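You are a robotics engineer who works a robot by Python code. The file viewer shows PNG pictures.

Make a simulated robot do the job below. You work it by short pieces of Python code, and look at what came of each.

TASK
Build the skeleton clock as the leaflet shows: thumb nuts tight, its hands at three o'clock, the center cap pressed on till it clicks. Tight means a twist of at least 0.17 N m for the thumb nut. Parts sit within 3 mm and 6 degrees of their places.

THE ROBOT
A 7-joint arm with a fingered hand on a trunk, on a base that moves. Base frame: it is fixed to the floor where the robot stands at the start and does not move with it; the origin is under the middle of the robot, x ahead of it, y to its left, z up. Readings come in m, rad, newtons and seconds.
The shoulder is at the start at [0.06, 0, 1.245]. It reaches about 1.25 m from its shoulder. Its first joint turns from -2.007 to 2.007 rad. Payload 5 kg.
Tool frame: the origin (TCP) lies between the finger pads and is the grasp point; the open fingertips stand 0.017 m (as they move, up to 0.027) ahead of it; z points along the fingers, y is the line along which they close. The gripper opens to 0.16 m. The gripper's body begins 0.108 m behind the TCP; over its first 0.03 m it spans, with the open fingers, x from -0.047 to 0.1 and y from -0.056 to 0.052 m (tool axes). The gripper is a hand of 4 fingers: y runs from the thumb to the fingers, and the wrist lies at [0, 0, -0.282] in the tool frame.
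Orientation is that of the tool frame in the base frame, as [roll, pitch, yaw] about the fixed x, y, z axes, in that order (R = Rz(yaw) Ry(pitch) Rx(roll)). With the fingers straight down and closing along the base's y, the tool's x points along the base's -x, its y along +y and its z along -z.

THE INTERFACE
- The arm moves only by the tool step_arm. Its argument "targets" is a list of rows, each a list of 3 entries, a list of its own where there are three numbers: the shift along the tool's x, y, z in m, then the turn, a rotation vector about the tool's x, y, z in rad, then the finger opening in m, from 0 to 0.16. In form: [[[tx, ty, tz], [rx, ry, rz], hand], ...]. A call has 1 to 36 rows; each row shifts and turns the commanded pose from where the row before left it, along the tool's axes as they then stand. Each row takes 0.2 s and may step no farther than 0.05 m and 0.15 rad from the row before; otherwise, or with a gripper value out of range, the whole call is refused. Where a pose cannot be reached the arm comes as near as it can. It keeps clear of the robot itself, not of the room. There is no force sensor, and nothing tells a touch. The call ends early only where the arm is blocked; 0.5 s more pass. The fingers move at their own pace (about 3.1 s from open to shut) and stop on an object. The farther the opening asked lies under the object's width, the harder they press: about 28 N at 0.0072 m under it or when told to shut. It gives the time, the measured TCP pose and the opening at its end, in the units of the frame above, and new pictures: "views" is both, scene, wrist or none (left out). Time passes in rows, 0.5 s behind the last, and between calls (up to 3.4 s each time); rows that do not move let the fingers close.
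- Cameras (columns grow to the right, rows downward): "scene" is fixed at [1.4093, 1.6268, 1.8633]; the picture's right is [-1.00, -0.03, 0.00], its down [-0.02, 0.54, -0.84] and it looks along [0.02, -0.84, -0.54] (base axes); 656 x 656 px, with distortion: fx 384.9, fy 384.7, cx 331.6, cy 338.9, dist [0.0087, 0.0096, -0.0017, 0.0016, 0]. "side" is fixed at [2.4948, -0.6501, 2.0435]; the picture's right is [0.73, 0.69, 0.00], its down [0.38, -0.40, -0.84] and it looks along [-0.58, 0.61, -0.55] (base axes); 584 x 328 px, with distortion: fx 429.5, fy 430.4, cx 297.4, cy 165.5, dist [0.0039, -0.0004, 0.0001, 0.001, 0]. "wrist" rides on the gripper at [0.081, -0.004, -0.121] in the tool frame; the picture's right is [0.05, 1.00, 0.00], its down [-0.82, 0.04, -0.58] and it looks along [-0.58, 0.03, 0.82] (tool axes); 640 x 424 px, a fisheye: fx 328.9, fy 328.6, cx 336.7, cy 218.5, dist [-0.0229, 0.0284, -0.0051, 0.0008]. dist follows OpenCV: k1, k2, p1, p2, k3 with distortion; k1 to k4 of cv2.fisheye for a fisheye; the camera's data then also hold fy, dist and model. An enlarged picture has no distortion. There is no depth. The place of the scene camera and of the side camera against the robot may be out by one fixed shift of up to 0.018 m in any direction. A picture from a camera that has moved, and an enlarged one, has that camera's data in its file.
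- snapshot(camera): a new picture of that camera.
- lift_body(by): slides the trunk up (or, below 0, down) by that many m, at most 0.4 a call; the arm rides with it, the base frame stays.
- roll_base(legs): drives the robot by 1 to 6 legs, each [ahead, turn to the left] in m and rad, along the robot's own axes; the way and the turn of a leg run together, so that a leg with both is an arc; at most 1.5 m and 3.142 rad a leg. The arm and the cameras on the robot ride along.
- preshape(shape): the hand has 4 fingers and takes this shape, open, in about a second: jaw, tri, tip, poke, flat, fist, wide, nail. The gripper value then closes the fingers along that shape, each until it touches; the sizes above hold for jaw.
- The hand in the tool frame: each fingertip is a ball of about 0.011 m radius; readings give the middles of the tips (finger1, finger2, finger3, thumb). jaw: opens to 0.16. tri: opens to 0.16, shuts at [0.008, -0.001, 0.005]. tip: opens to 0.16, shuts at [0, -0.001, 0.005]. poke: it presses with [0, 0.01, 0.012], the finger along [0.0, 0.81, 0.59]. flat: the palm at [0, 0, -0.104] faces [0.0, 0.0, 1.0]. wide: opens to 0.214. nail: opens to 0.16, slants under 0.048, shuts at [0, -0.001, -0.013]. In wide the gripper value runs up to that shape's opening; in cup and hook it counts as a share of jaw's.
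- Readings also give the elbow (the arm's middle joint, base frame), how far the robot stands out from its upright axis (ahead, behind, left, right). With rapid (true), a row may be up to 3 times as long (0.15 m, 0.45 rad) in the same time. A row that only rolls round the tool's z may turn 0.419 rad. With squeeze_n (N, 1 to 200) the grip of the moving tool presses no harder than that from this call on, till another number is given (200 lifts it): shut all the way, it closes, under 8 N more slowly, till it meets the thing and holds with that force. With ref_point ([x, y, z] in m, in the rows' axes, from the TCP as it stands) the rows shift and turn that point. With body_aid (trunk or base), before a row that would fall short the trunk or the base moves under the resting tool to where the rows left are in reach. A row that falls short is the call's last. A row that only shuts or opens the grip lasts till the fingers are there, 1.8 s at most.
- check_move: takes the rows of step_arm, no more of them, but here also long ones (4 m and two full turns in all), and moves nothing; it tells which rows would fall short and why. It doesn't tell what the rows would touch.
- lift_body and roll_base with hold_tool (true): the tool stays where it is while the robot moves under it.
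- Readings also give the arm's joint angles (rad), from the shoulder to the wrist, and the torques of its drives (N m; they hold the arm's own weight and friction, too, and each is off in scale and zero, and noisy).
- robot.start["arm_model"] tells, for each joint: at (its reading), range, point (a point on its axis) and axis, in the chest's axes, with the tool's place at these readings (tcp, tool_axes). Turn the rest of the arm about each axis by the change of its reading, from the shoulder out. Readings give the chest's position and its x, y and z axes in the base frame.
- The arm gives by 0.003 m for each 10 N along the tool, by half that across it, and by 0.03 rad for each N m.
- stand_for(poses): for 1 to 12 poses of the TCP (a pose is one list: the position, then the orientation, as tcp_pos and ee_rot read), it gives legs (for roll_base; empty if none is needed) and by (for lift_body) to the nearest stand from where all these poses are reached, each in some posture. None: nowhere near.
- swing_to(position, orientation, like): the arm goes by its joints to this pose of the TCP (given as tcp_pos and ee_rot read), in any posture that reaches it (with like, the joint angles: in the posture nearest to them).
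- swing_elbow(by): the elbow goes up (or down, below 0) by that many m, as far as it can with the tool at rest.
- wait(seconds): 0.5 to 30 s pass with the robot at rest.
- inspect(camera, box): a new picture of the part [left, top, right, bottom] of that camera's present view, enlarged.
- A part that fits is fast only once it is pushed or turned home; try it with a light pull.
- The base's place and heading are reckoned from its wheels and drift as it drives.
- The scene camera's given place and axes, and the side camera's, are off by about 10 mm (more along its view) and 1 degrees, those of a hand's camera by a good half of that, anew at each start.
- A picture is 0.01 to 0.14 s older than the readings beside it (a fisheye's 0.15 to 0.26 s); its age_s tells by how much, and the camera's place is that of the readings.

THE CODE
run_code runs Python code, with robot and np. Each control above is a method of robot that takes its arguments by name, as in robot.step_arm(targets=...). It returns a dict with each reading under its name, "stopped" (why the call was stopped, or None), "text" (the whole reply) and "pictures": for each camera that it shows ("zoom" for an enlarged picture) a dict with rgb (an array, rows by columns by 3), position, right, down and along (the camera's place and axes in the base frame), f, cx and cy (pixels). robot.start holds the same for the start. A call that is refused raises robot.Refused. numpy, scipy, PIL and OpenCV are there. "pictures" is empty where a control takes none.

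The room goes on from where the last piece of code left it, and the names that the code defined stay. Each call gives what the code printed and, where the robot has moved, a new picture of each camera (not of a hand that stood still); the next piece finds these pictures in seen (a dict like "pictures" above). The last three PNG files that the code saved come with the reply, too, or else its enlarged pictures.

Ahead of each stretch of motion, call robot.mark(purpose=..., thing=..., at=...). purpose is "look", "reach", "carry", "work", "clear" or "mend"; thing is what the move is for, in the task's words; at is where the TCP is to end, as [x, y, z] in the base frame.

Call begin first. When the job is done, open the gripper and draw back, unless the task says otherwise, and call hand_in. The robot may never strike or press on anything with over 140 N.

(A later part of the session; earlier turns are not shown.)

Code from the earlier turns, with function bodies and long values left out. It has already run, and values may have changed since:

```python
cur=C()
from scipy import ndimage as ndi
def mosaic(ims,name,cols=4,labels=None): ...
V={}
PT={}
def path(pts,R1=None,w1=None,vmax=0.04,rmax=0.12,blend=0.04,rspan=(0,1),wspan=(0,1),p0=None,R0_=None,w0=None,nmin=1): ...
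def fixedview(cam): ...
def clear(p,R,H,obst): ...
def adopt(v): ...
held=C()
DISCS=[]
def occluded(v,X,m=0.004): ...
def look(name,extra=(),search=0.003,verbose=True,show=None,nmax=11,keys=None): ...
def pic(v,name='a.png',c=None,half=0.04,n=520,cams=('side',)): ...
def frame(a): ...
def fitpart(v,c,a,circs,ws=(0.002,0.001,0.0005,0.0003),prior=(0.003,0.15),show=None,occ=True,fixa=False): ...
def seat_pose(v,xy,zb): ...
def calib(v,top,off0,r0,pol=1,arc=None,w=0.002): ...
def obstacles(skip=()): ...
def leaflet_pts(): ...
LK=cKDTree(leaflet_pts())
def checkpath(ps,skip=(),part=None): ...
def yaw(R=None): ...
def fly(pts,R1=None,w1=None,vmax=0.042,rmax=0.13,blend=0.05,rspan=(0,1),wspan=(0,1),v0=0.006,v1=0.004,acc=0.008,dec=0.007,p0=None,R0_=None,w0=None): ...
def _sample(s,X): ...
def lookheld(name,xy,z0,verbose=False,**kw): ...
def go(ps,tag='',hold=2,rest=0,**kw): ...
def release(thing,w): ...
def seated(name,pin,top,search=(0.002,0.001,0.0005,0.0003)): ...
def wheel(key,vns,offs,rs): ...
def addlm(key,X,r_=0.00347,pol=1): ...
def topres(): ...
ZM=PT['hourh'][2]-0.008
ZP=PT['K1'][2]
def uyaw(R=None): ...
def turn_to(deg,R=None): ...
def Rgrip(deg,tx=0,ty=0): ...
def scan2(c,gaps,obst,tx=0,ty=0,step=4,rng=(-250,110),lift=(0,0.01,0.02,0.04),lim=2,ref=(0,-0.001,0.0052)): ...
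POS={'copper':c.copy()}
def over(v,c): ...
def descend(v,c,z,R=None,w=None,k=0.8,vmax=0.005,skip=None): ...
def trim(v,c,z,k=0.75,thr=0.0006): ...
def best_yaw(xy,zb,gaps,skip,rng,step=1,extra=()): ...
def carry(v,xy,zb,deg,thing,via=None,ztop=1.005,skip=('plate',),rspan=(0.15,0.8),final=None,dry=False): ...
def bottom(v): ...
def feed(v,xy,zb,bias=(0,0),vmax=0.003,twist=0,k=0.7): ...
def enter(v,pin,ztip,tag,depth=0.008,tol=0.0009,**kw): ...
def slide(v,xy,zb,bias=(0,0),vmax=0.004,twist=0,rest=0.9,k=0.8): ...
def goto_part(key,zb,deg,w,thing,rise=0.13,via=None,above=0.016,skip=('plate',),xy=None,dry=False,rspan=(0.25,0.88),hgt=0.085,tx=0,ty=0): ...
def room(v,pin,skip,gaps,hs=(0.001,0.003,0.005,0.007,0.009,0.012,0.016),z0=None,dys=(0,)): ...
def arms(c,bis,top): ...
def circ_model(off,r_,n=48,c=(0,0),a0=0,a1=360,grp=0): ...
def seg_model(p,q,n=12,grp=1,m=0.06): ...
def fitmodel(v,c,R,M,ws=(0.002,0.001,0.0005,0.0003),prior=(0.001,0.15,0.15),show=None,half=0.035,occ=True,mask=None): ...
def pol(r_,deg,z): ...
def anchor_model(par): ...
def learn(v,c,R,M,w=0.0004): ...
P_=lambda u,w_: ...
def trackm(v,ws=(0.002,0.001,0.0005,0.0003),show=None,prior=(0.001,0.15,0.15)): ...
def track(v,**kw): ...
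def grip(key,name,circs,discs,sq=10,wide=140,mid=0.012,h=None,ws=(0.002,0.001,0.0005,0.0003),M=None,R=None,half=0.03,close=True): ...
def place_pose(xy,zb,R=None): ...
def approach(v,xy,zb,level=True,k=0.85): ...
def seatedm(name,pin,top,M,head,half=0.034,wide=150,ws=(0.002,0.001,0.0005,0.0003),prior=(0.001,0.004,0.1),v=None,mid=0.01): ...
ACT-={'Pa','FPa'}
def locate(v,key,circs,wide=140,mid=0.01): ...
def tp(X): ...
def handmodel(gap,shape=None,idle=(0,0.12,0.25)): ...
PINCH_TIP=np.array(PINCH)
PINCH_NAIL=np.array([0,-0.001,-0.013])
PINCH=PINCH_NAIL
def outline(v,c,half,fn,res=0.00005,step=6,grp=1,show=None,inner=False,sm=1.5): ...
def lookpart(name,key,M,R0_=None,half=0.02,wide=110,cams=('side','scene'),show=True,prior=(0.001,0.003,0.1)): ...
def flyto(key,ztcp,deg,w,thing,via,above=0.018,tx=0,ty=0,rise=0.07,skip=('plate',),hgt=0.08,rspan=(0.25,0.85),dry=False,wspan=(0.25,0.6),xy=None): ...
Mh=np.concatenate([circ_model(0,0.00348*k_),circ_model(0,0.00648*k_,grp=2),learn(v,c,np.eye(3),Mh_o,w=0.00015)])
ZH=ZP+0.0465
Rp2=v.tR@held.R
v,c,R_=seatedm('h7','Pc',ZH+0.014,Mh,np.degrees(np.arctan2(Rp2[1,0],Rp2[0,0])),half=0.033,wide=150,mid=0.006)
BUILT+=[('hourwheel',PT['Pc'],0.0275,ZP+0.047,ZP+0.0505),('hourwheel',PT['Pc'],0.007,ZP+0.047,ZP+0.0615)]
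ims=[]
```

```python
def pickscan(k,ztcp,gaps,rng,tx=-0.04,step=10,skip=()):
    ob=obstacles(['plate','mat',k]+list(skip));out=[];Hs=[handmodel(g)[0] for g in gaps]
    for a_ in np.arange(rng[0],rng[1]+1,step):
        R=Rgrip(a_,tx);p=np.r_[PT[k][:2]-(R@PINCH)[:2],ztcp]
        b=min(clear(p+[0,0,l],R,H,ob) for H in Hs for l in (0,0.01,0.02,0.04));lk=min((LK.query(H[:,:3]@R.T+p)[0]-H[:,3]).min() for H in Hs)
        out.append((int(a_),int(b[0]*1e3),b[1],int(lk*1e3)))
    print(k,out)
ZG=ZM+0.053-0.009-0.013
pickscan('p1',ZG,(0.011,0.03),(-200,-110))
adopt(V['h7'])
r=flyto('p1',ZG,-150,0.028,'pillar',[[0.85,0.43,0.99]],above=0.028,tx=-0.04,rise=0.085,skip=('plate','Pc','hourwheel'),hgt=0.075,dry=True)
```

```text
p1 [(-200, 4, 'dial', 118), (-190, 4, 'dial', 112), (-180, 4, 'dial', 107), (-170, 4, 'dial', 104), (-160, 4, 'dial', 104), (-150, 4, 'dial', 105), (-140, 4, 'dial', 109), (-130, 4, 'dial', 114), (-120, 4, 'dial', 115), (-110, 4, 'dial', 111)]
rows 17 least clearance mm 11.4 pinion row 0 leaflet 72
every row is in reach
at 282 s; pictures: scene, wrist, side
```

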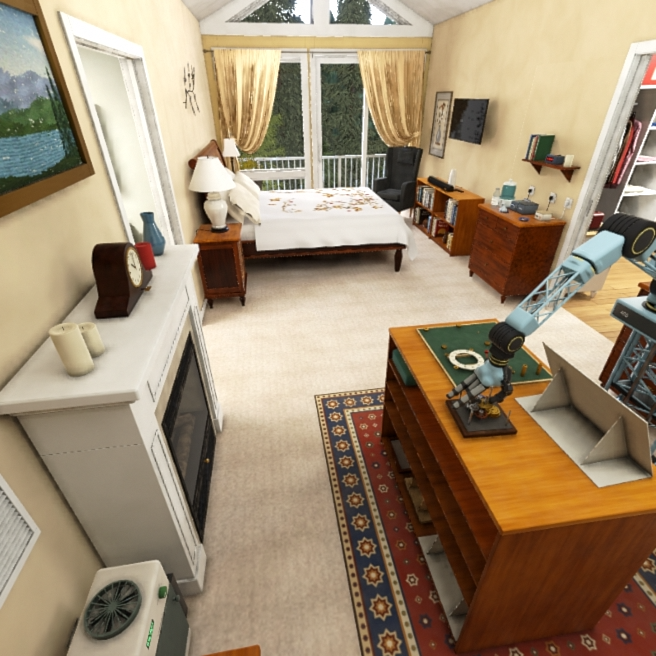

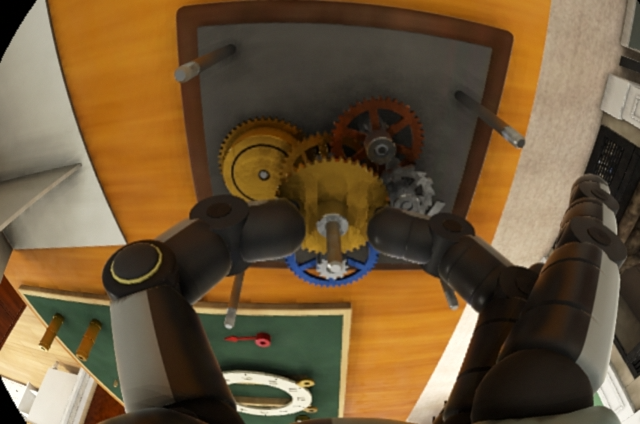

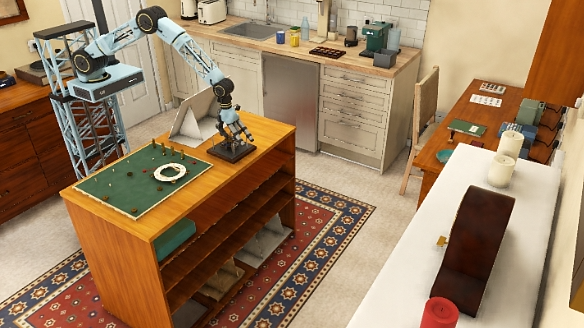

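```python
ZG=ZM+0.053-0.008-0.013
r=flyto('p1',ZG,-135,0.034,'pillar',[[0.85,0.43,0.99]],above=0.0015,tx=-0.07,rise=0.085,skip=('plate','Pc','hourwheel'),hgt=0.075)
if r:
    v=look('q0',extra=[PT['p1']]);c=PT['p1'].copy();v.shoot(c-[0,0,0.024],130);over(v,c)
    PC=[(0,0.00347,1,None),(0,0.0075,0,None),(0.053,0.0075,0,0.2)]
    sh=[];c,a,info=fitpart(v,c,np.array([0,0,1.]),PC,prior=(0.0002,0.003),show=sh,ws=(0.0005,));print(np.round((c-PT['p1'])*1e3,2),info)
    mosaic([sh[0],v.virt(c-[0,0,0.024],0.026,800)],'a.png')
```

```text
rows 15 least clearance mm 7.7 p1 row 13 leaflet 78
every row is in reach
t 286.4 tcp [0.7948 0.3204 0.884 ] err mm [-0.2  0.7 -1.4] rot err mrad [-2.5  3.1  2.6] w 0.0319 tq [-0.28, -39.45, -7.05, -8.09, -0.08, 0.08, 0.1]
[-0.141, 0.831, -0.234, 1.88, 0.274, 0.429, 0.723]
q0 pnp {'p1': 0.4, 'hourh': 0.4, 'p2': 0.3, 'L11': 0.5, 'minh': 0.1, 'nD': 0.2} 
  true-read [ 0.1  0.4  0.2 -0.6 -0.6 -0.2] sd [0.06 0.06 0.09 0.48 0.74 0.36] 
  true [0.7941 0.32   0.8845] true-cmd [-0.99  0.33 -0.9  -2.31  2.27  1.26]
part off the pinch (tool x,y) mm [0.42 0.93] pinch over top -7.42 balls (read) over top [-7.4 -8.2] tilt [ 47.3 -51.7]
[0.09 0.19 0.23] ['72/72 -0.001', '5/72 -0.059', '21/31 +0.001']
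at 286 s; pictures: scene, wrist, side, a.png
```

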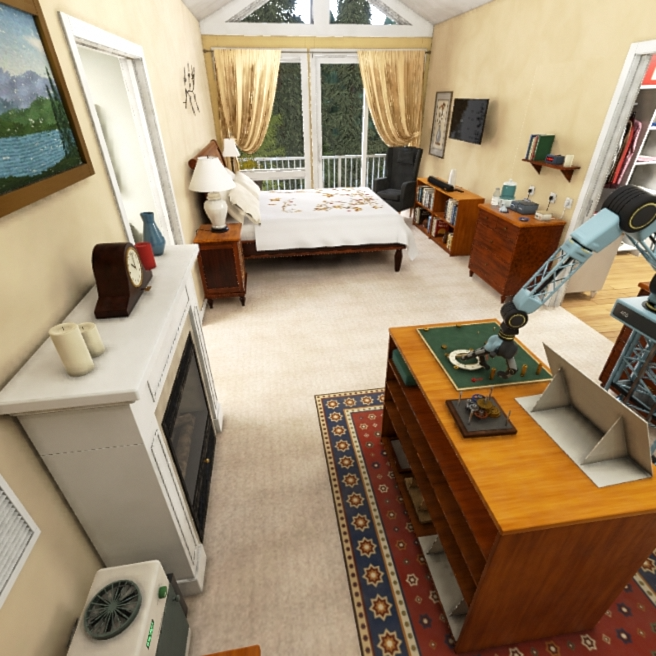

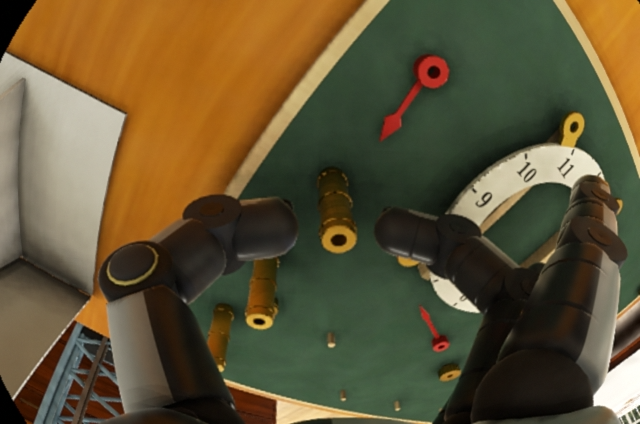

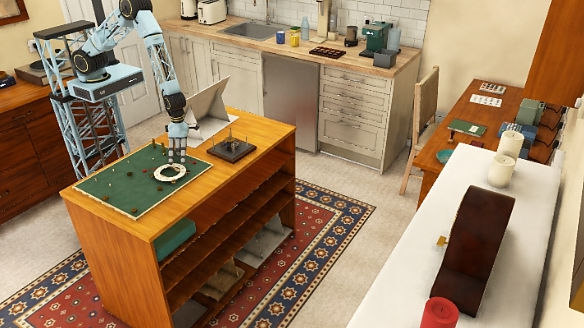

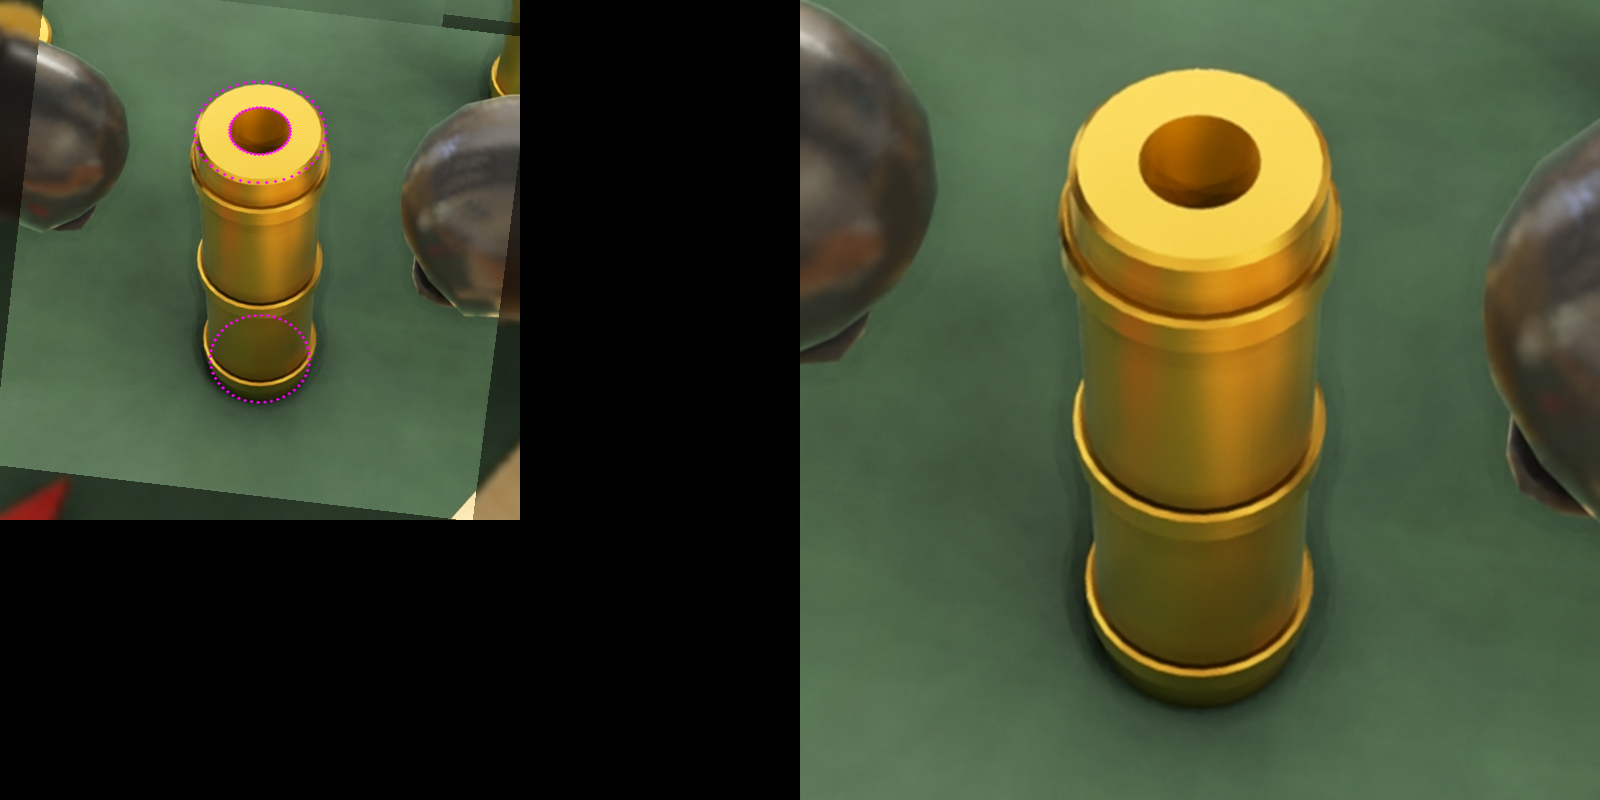

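```python
def ringdepth(v,c,r_,d0,pol,span=0.003,arc=0.4):
    d=v.p-c;d[2]=0;d/=np.linalg.norm(d);th=np.arctan2(d[1],d[0])+np.linspace(-1,1,31)*np.arccos(arc);U=np.c_[np.cos(th),np.sin(th),0*th]
    ds=np.arange(d0-span,d0+span,0.00005);I=np.array([v.sample(c-[0,0,q]+r_*U).mean() for q in ds]);G=pol*ndi.gaussian_filter1d(I,2,order=1);return ds[G.argmax()],G.max()
c=PT['p1']+[0.00009,0.00019,0.0002]
dd=[ringdepth(v,c,0.0075,d0,1) for d0 in (0.005,0.0255,0.0465)];print(dd)
PC=[(0,0.00347,1,None),(0,0.007,-1,None)]+[(d_,0.0075,1,0.35) for d_,g_ in dd]
sh=[];c,a,info=fitpart(v,c,np.array([0,0,1.]),PC,prior=(0.0005,0.02),show=sh,ws=(0.0005,0.0003));print(np.round((c-PT['p1'])*1e3,2),a,info)
cq=c.copy()
hh=PT['hourh']+0.016*np.array([np.cos(np.radians(200)),np.sin(np.radians(200)),0])-[0,0,0.004]
v.shoot(hh,120);v.shoot(PT['minh']+[0.005,0.025,-0.004])
mosaic([sh[0],v.virt(hh,0.032,700),v.virt(PT['minh']+[0.005,0.025,-0.004],0.04,700)],'a.png')
```

```text
[(np.float64(0.005050000000000008), np.float32(7.5265856)), (np.float64(0.026100000000000102), np.float32(8.601115)), (np.float64(0.0472000000000001), np.float32(7.3507943))]
[0.01 0.07 0.06] [-0.002  -0.0009  1.    ] ['72/72 +0.001', '62/72 -0.026', '15/28 +0.032', '18/28 +0.064', '20/28 +0.004']
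at 286 s; pictures: none, as the robot has not moved
```

View /workdir/runs/start0/a.png

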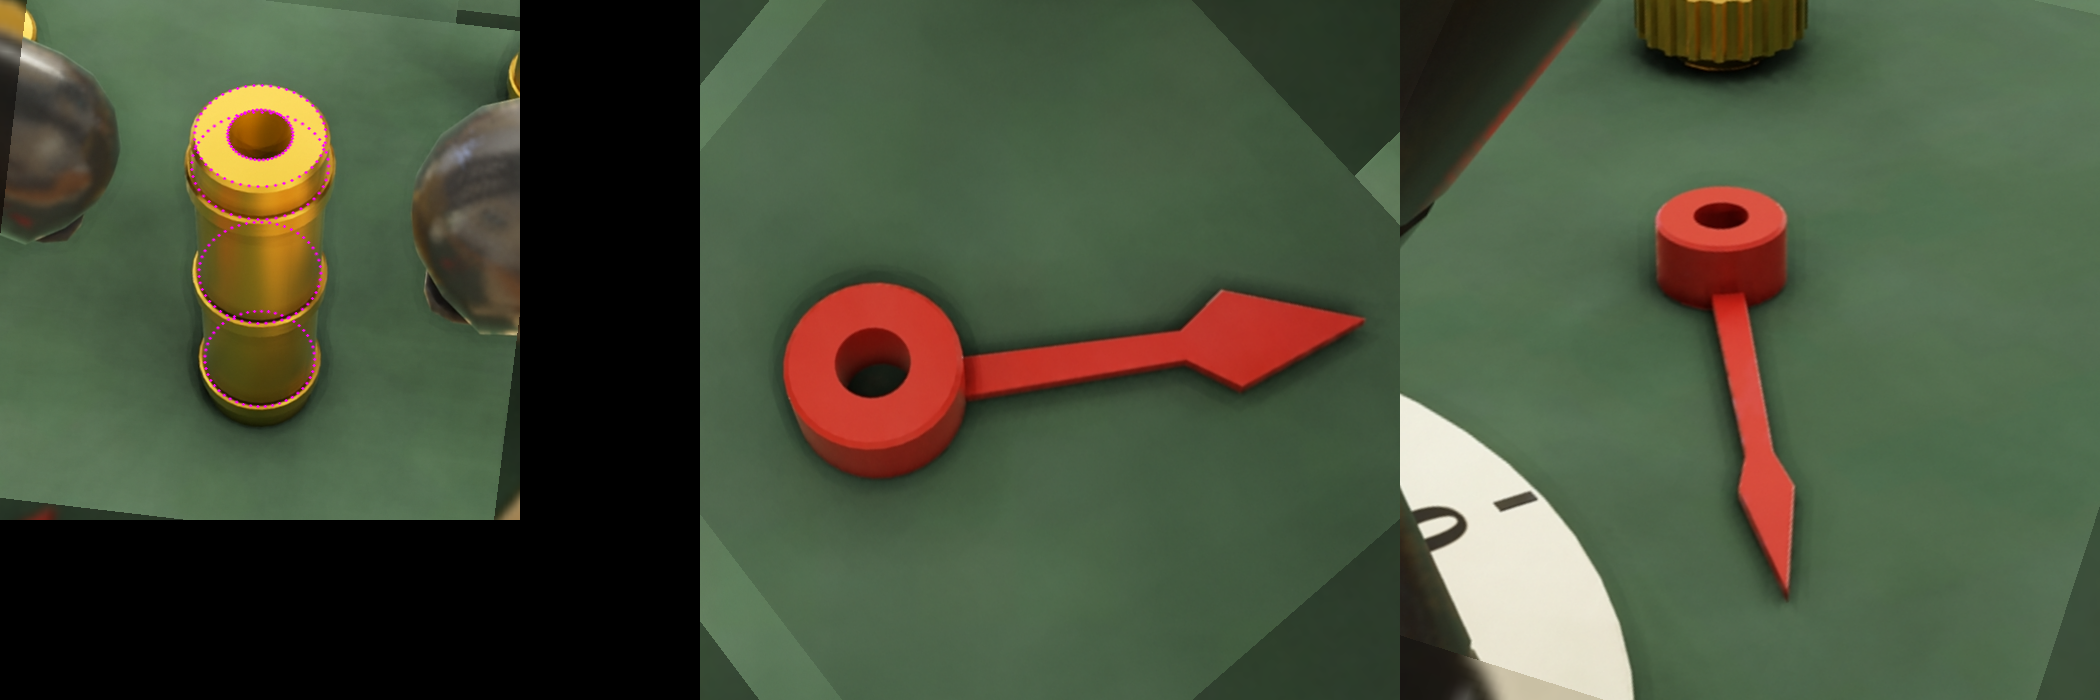

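```python
PINCH_NAIL=np.array([0,-0.0018,-0.013]);PINCH=PINCH_NAIL
POS['p1']=cq.copy();v=V['q0']
trim(v,cq,cq[2]-0.0078,k=0.7,thr=0.0012)
PD=[(0,0.0083),(0.026,0.0083),(0.05,0.0083)]
v=grip('p1','q1',PC,PD,sq=6,wide=130,mid=0.024,h=0.053)
if 0.006<v.read['width']<0.017:
    adopt(v);robot.mark(purpose='carry',thing='pillar',at=list(np.r_[PT['P11'][:2],ZP+0.033]))
    r=go(path([cur.p+[0,0,0.018]],vmax=0.005),'lift',hold=0,rest=0.9)
    v=lookheld('q2',cq,ZM);print(np.round(held.c*1e3,2),np.round(held.a*1e3))
```

```text
t 287.6 tcp [0.7956 0.3198 0.8837] err mm [ 0.5  0.4 -0.5] rot err mrad [-0.2 -0.6 -0.7] w 0.0319 tq [-0.36, -39.7, -7.07, -8.16, -0.11, 0.1, 0.12]
t 290.1 tcp [0.7956 0.3198 0.8835] err mm [ 0.5  0.4 -0.7] rot err mrad [ 0.5  0.1 -0.7] w 0.0094 tq [-0.14, -39.97, -7.11, -8.23, -0.04, 0.09, 0.08]
[[0.0298, 0.0993, 0.003], [-0.0007, 0.0136, -0.012], [-0.03, 0.1066, -0.0003], [0.0003, -0.0208, -0.0135]]
  held: moved [ 0.33 -0.85 -0.47] turned mrad [ 11.1 -10. ] ['72/72 +0.001', '61/72 -0.026', '16/25 +0.058', '17/28 +0.033', '20/28 +0.025']
bottom off axis mm [-0.43  0.06] height over seat 0.4 tilt mrad [ 0.7 14.9]
  top in tool [  0.89  -1.85 -21.43]
t 292.3 tcp [0.796  0.3196 0.9038] err mm [1.  0.7 1.8] rot err mrad [ 0.3 -0.4 -0.6] w 0.0094 tq [-0.33, -39.42, -7.38, -8.72, -0.07, 0.12, 0.08]
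  held: moved [ 0.02  0.02 -0.07] turned mrad [2.1 8.2] ['72/72 -0.001', '62/72 -0.025', '16/25 +0.043', '16/28 +0.056', '21/28 -0.006']
bottom off axis mm [-0.21  0.44] height over seat 20.75 tilt mrad [ 7.6 10.7]
  landmarks 6 top off axis [0.19 1.  ]
[  0.91  -1.83 -21.5 ] [  10.   68. -998.]
at 292 s; pictures: scene, wrist, side, a.png
```

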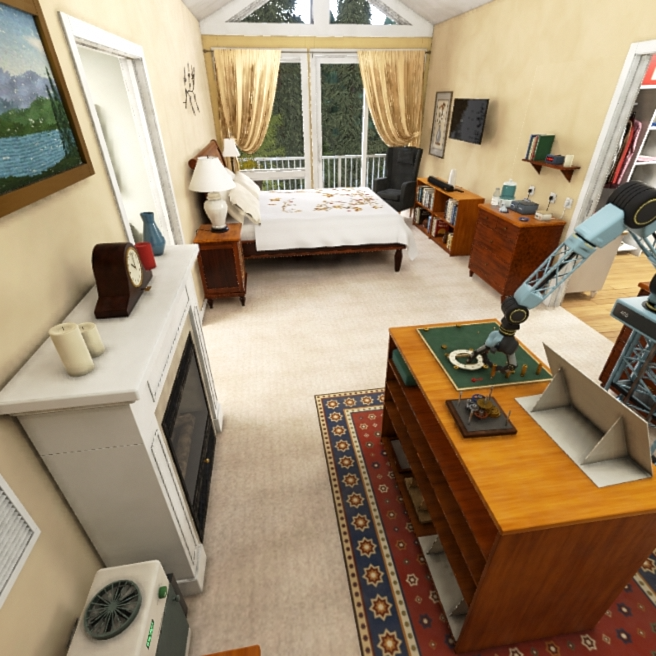

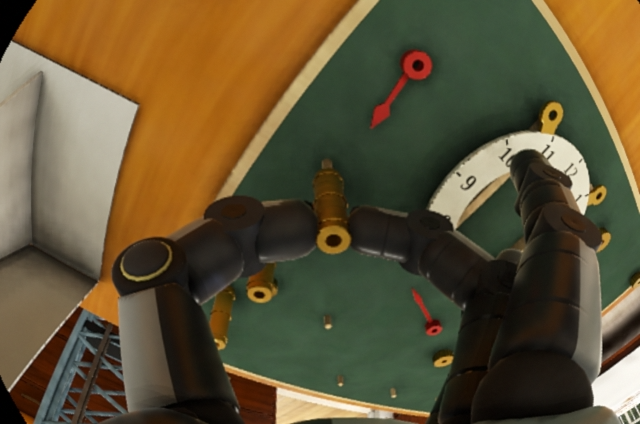

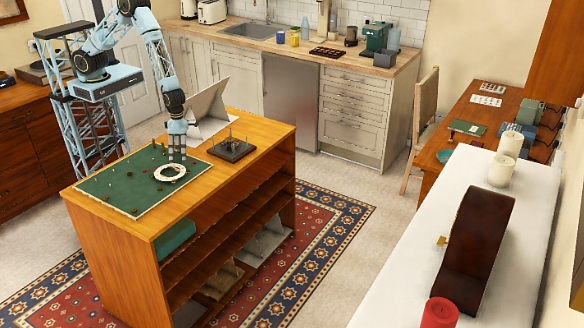

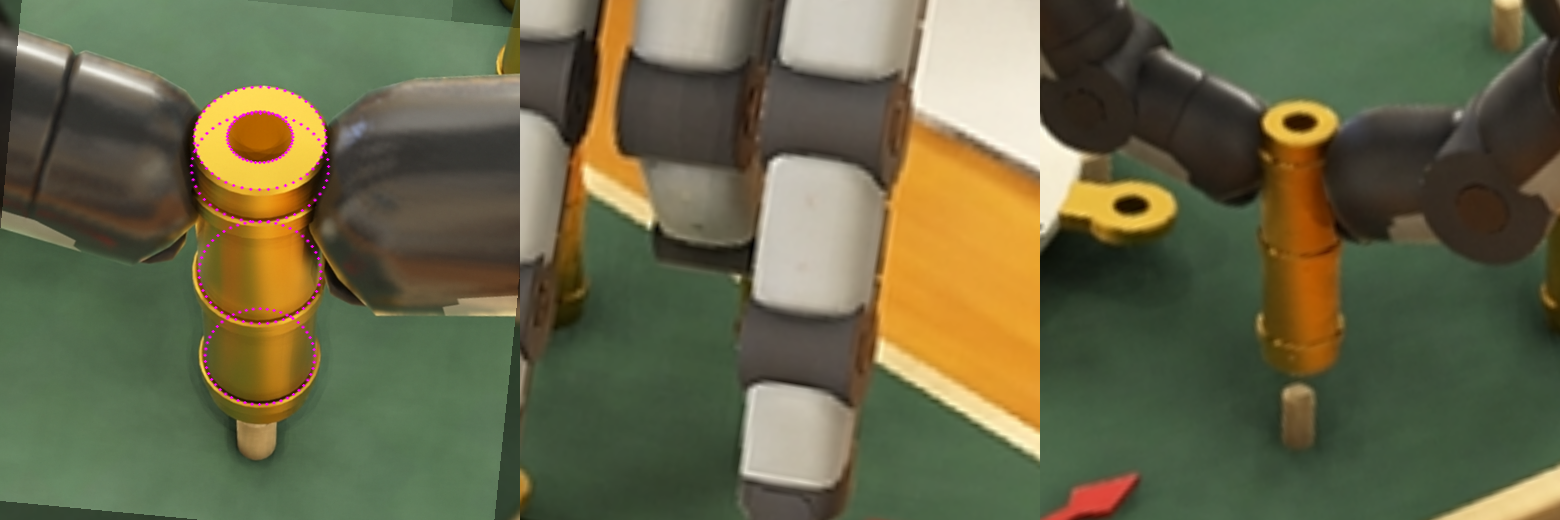

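```python
BUILT.append(('peg',PT['p1'].copy(),0.003,ZM,ZM+0.013))
deg=best_yaw(PT['P11'],ZP+0.001,(0.0094,0.024),['P11','plate'],(-140,-116),step=2)
r=carry(v,PT['P11'],PT['P11'][2]+0.006,deg,'pillar',via=[[0.87,0.44,1.012]],ztop=1.005)
if r:
    v=lookheld('q3',PT['P11'],PT['P11'][2],verbose=True)
```

```text
[(-130.0, 19.4, 'copper'), (-128.0, 18.8, 'copper'), (-126.0, 18.2, 'copper'), (-132.0, 17.9, 'P1'), (-124.0, 17.5, 'copper')]
rows 18 least clearance mm 31.4 dial row 0 leaflet 75
every row is in reach
t 297.8 tcp [0.9657 0.606  0.9739] err mm [-0.3 -0.3 -0.5] rot err mrad [-2.   1.8 -2. ] w 0.0094 tq [-0.21, -51.41, -8.23, -13.84, -0.11, 0.15, 0.07]
[-0.384, 1.096, -0.291, 1.023, 0.237, 1.023, 1.033]
q3 pnp {'Pc': 0.1, 'hourh': 0.6, 'L11': 0.7, 'p2': 0.7, 'L8': 1.2, 'TPc': 0.1, 'FP11': 0.4, 'Bblue': 0.4, 'TPb': 0.2, 'FP1': 0.1, 'P4': 0.4} 
  true-read [ 0.7 -0.1 -0.4 -0.2 -0.9 -0.3] sd [0.1  0.1  0.16 0.4  0.59 0.29] 
  true [0.9663 0.605  0.9736] true-cmd [ 0.29 -1.26 -0.84 -1.49  0.07 -3.09]
  held: moved [ 0.14  0.03 -0.07] turned mrad [ 2.6 -0.7] ['72/72 -0.001', '48/72 -0.028', '13/25 +0.031', '17/28 +0.036', '21/28 +0.018']
bottom off axis mm [ 0.35 -1.34] height over seat 5.23 tilt mrad [1.3 3.9]
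  landmarks 11 top off axis [ 0.41 -1.14]
at 298 s; pictures: scene, wrist, side, a.png
```

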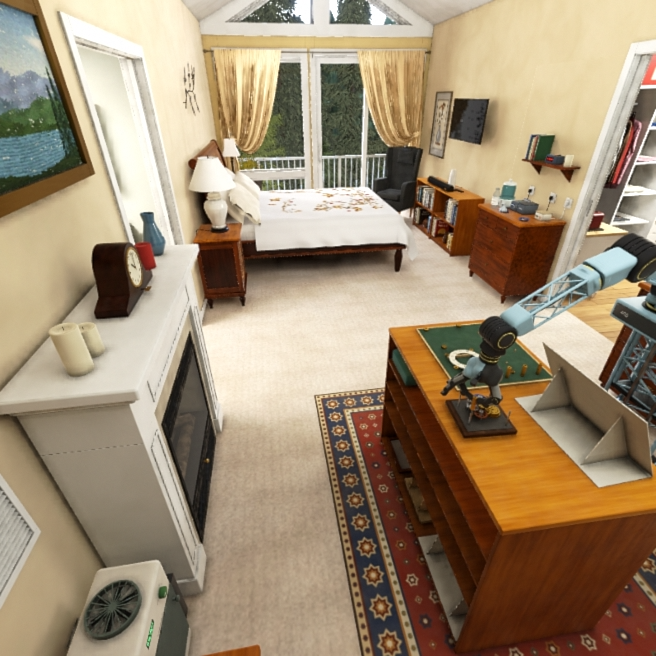

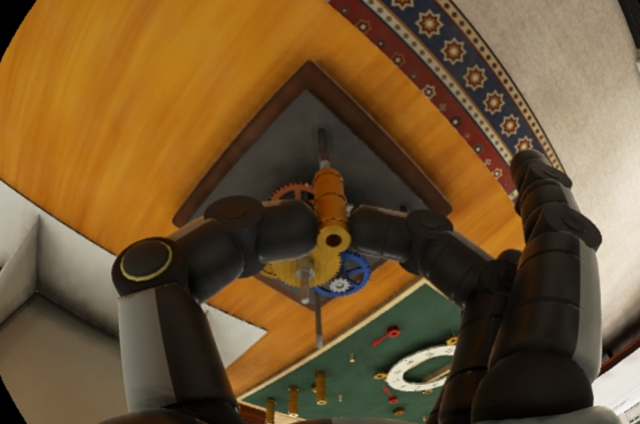

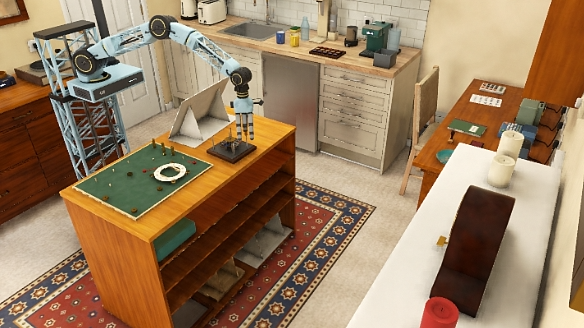

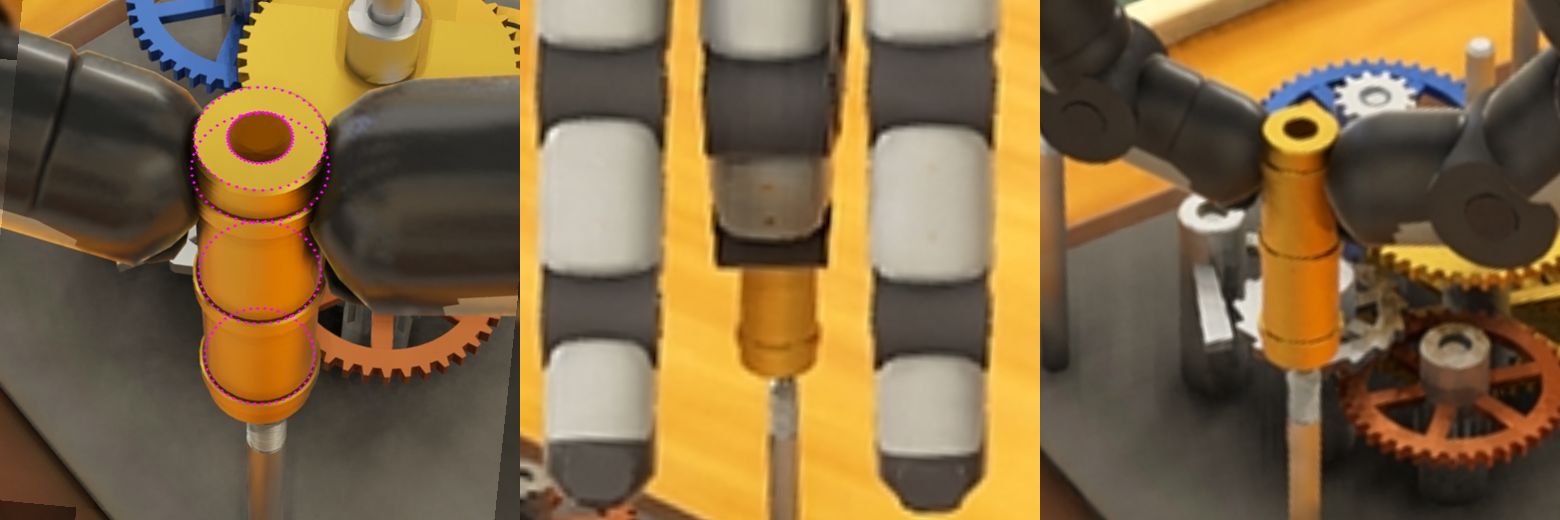

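```python
def onpin(v,pin,ztip):
    b=bottom(v);return np.linalg.norm((b-PT[pin])[:2])<0.0011 and b[2]<ztip-0.005
v=enter(v,'P11',PT['P11'][2],'q4',depth=0.012)
if onpin(v,'P11',PT['P11'][2]):
    r=slide(v,PT['P11'],ZP+0.0015,vmax=0.007)
    v=lookheld('q5',PT['P11'],ZP+0.001)
```

```text
t 299.8 tcp [0.9653 0.6064 0.9711] err mm [-0.7  0.2  0.2] rot err mrad [-0.5  1.7  1.1] w 0.0094 tq [-0.09, -51.67, -8.31, -14.0, -0.16, 0.09, 0.08]
  held: moved [-0.05  0.    0.05] turned mrad [-0.4  0.4] ['72/72 -0.001', '54/72 -0.030', '13/25 +0.058', '17/28 +0.036', '20/28 +0.016']
bottom off axis mm [0.18 0.23] height over seat 2.34 tilt mrad [0.8 3.5]
  landmarks 11 top off axis [0.22 0.41]
t 302.8 tcp [0.9654 0.6073 0.9559] err mm [-0.6  0.9 -0.5] rot err mrad [-0.4  2.2  1.1] w 0.0096 tq [-0.26, -51.58, -8.17, -13.99, -0.16, 0.12, 0.08]
  held: moved [ 0.16 -0.08 -0.37] turned mrad [ 1.9 -0.6] ['72/72 -0.001', '48/72 -0.027', '16/26 +0.032', '19/28 +0.021', '19/28 +0.018']
bottom off axis mm [-0.46  0.46] height over seat -12.19 tilt mrad [1.5 5.5]
  landmarks 10 top off axis [-0.38  0.75]
t 306.4 tcp [0.9642 0.6071 0.9018] err mm [-1.6  0.9  2.3] rot err mrad [-0.2  2.3  1. ] w 0.0095 tq [-0.52, -52.26, -7.83, -13.32, -0.07, 0.23, 0.07]
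  held: moved [ 0.61  0.11 -0.75] turned mrad [-0.4  2.4] ['40/72 -0.000', '25/72 -0.031', '20/27 -0.004', '19/28 +0.032', '20/28 +0.019']
bottom off axis mm [-0.36  0.55] height over seat 2.58 tilt mrad [4.  4.1]
  landmarks 9 top off axis [-0.15  0.77]
at 306 s; pictures: scene, wrist, side, a.png
```

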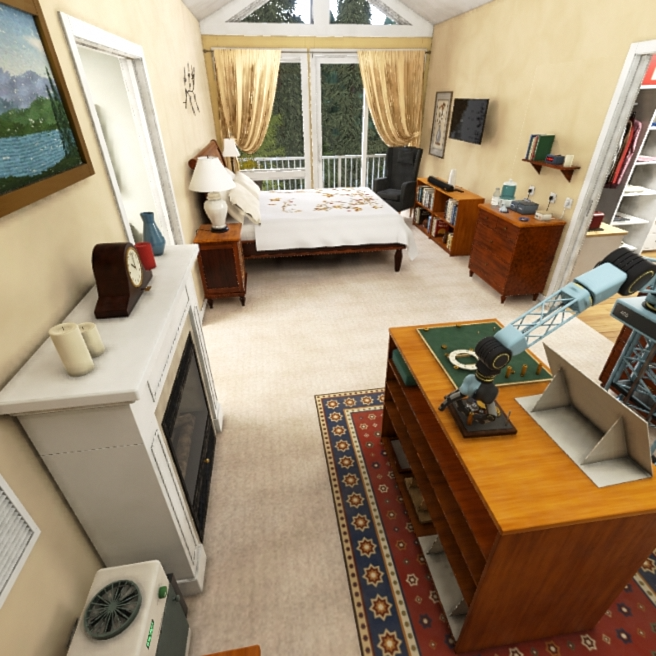

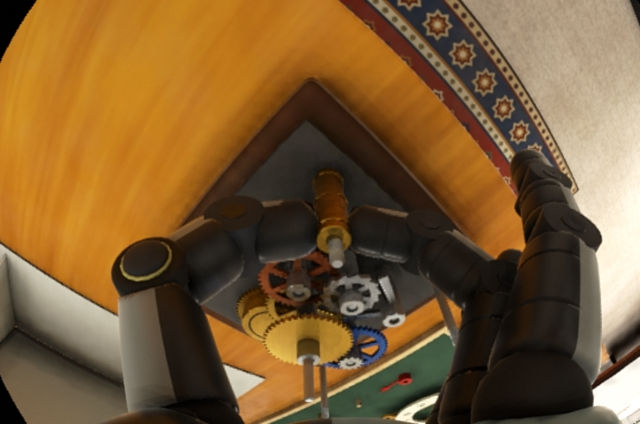

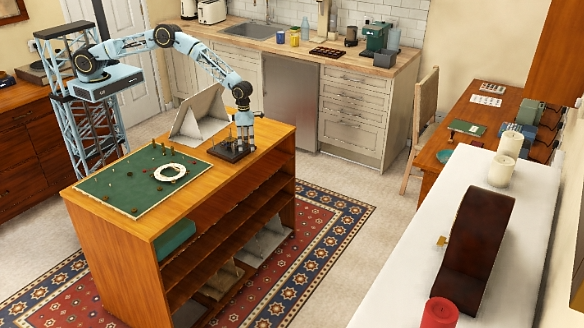

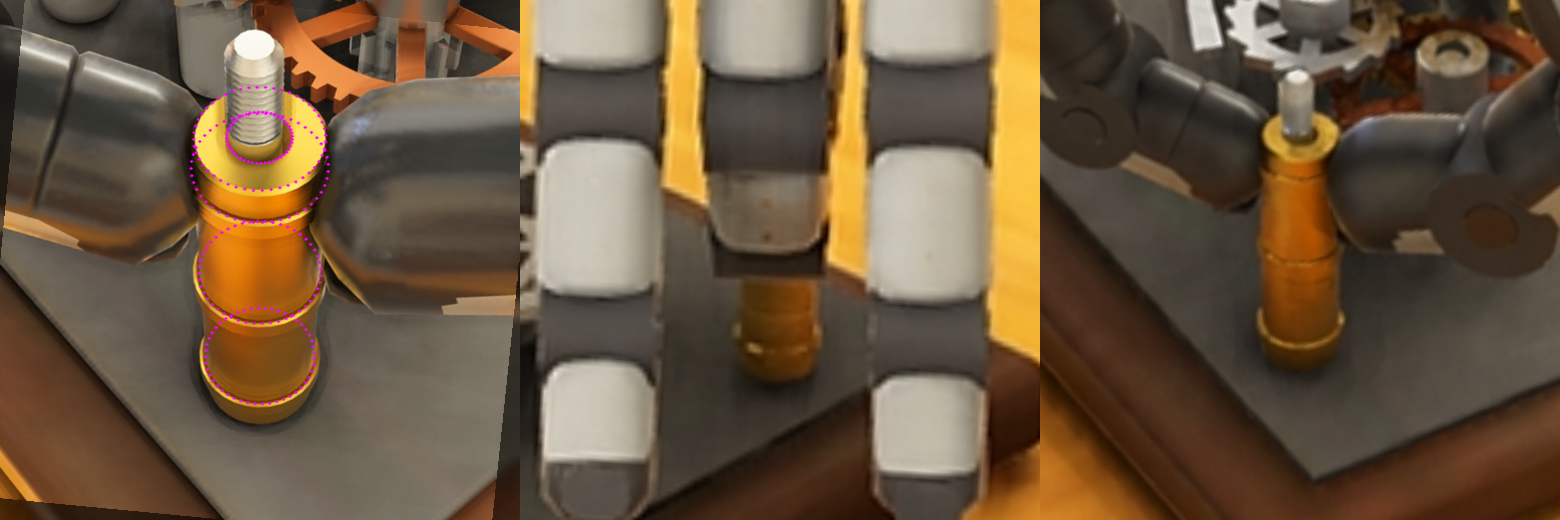

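```python
def pillar_done(name,pin):
    release('pillar',0.028)
    v,c=seated(name,pin,ZP+0.054)
    BUILT.append(('pil'+pin,PT[pin],0.0083,ZP,ZP+0.054));ACT.discard('F'+pin);return v,c
def pillar_reach(v,k,deg,via,skip):
    adopt(v);r=flyto(k,ZG,deg,0.034,'pillar',via,above=0.0012,tx=-0.07,rise=0.075,skip=skip,hgt=0.075)
    if not r: return None,None
    v=look(k+'a',extra=[PT[k]],verbose=False);c=PT[k].copy();v.shoot(c-[0,0,0.024],130)
    sh=[];c,a,info=fitpart(v,c,np.array([0,0,1.]),PC,prior=(0.0005,0.02),show=sh,ws=(0.001,0.0005,0.0003));print(np.round((c-PT[k])*1e3,2),np.round(a[:2]*1e3),info,len(v.obs));over(v,c);POS[k]=c.copy();mosaic(sh,'b.png');return v,c
v,c=pillar_done('q6','P11')
pickscan('p2',ZG,(0.011,0.034),(-180,-130),tx=-0.07)
if abs(c[2]-ZP-0.054)<0.0015:
    v,c=pillar_reach(v,'p2',-152,[[0.83,0.44,0.995]],('plate','P11','pilP11'))
```

```text
t 308.6 tcp [0.9645 0.607  0.9018] err mm [-1.3  0.8  2.3] rot err mrad [-0.2  2.3  1. ] w 0.0285 tq [-0.18, -51.62, -8.13, -13.16, -0.16, 0.12, 0.09]
let go: top off axis [0.07 0.89] top over plate 55.33 bottom 2.33 tilt [5.9 5.5] ['41/72 +0.029', '24/72 -0.029', '21/28 +0.000', '23/28 -0.004', '20/28 +0.032']
p2 [(-180, 11, 'peg', 61), (-170, 11, 'dial', 62), (-160, 8, 'dial', 65), (-150, 8, 'dial', 70), (-140, 8, 'dial', 72), (-130, 8, 'dial', 70)]
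rows 17 least clearance mm 6.9 p2 row 15 leaflet 30
every row is in reach
t 313.8 tcp [0.7276 0.3059 0.8828] err mm [ 1.3  0.8 -2.3] rot err mrad [ 1.  -5.2  6.3] w 0.0322 tq [-0.08, -36.2, -7.45, -6.59, -0.04, 0.1, 0.1]
[-0.178, 0.775, -0.269, 2.053, 0.377, 0.335, 0.908]
[0.12 0.1  0.2 ] [-1. -2.] ['72/72 +0.003', '57/72 -0.026', '16/28 +0.035', '18/28 +0.050', '21/28 +0.005'] 4
part off the pinch (tool x,y) mm [-0.25 -1.08] pinch over top -8.32 balls (read) over top [-7.9 -9.1] tilt [ 37.5 -59.9]
at 314 s; pictures: scene, wrist, side, a.png, b.png
```

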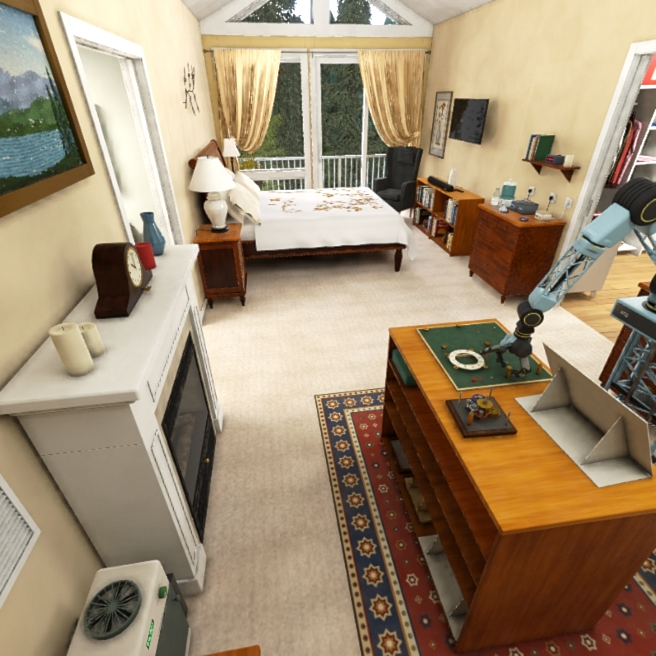

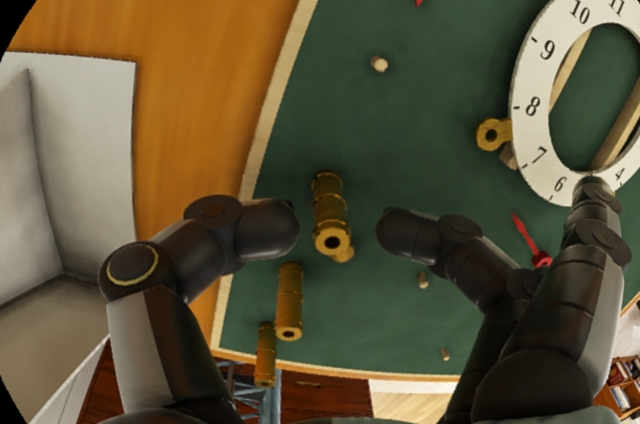

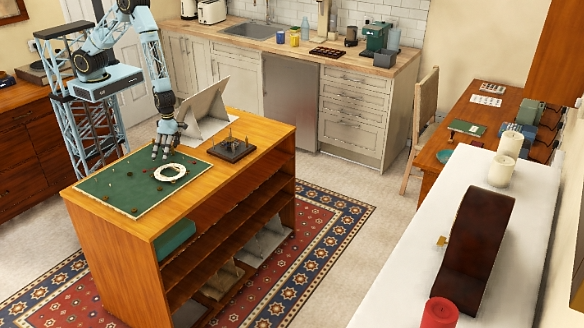

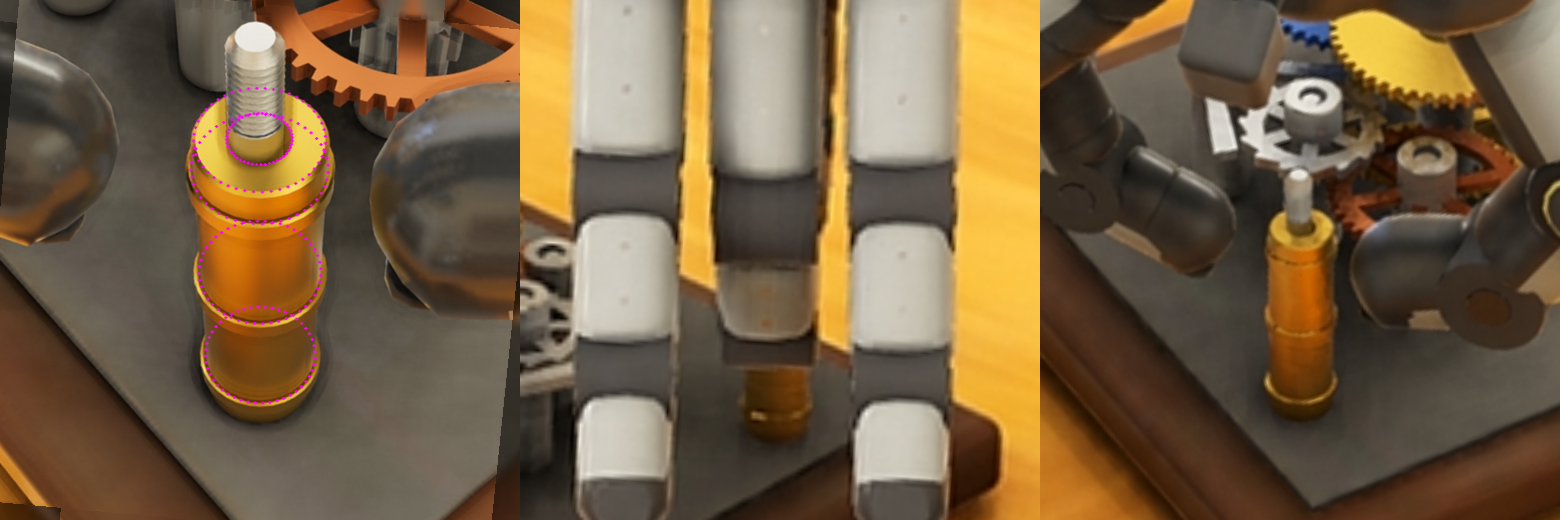

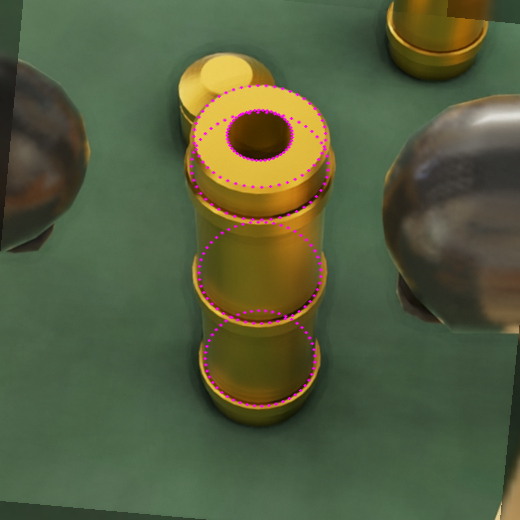

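```python
def pillar_carry(v,k,pin,rng,via):
    c=POS[k];trim(v,c,c[2]-0.008,k=0.7,thr=0.0014)
    v=grip(k,k+'b',PC,PD,sq=6,wide=130,mid=0.024,h=0.053)
    if not (0.006<v.read['width']<0.017 and abs(held.c[0])<0.0025): print('check the grip');return v,False
    deg=best_yaw(PT[pin],ZP+0.001,(0.0094,0.028),[pin,'plate'],rng,step=2)
    r=carry(v,PT[pin],PT[pin][2]+0.006,deg,'pillar',via=via,ztop=1.005)
    if not r: return v,False
    BUILT.append(('peg',PT[k].copy(),0.003,ZM,ZM+0.013))
    v=lookheld(k+'c',PT[pin],PT[pin][2],verbose=True);return v,True
v,ok=pillar_carry(v,'p2','P4',(-160,-140),[[0.80,0.39,1.012]])
```

```text
t 316.3 tcp [0.7291 0.3042 0.8847] err mm [ 1.9 -0.2  0.9] rot err mrad [-0.7 -0.8  1. ] w 0.0087 tq [-0.14, -36.65, -7.19, -6.58, -0.04, 0.12, 0.07]
[[0.0299, 0.0999, 0.0024], [0.0006, 0.0131, -0.0113], [-0.0294, 0.1012, 0.0028], [0.0007, -0.0188, -0.0135]]
  held: moved [ 0.08  0.72 -0.14] turned mrad [-6.4  6.6] ['72/72 +0.001', '55/72 -0.025', '15/19 +0.034', '16/28 +0.049', '19/28 +0.002']
bottom off axis mm [ 0.54 -0.12] height over seat 0.31 tilt mrad [-2.5 -8.8]
  top in tool [ -0.11  -1.6  -21.68]
[(-140.0, 28.8, 'barrel'), (-142.0, 28.0, 'barrel'), (-144.0, 27.1, 'barrel'), (-146.0, 26.3, 'barrel'), (-148.0, 25.5, 'barrel')]
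rows 15 least clearance mm 11.0 dial row 0 leaflet 34
every row is in reach
t 321.1 tcp [0.8571 0.4725 0.9737] err mm [ 1.5  0.6 -0.5] rot err mrad [-1.7  3.2 -7.1] w 0.0087 tq [-0.16, -42.99, -8.99, -11.61, -0.18, 0.16, 0.07]
[-0.382, 0.834, -0.333, 1.597, 0.26, 0.74, 1.044]
p2c pnp {'Pc': 0.5, 'hourh': 0.5, 'L8': 0.6, 'p3': 0.2, 'p4': 0.2, 'TPc': 0.4, 'Bblue': 0.8, 'TPb': 0.5, 'P8': 0.2, 'FP4': 0.0, 'FP8': 0.3} 
  true-read [ 0.4  0.2  0.5  0.2 -0.7  1.6] sd [0.04 0.04 0.08 0.42 0.47 0.21] 
  true [0.8563 0.4716 0.9736] true-cmd [ 0.68 -0.3  -0.63 -0.91  3.49 -6.04]
  held: moved [-0.04  0.05  0.16] turned mrad [-2.3 -2.4] ['72/72 +0.001', '62/72 -0.026', '14/19 +0.034', '17/28 +0.047', '20/28 +0.007']
bottom off axis mm [ 0.77 -0.41] height over seat 5.22 tilt mrad [0.2 1.2]
  landmarks 11 top off axis [ 0.78 -0.35]
at 321 s; pictures: scene, wrist, side, a.png
```

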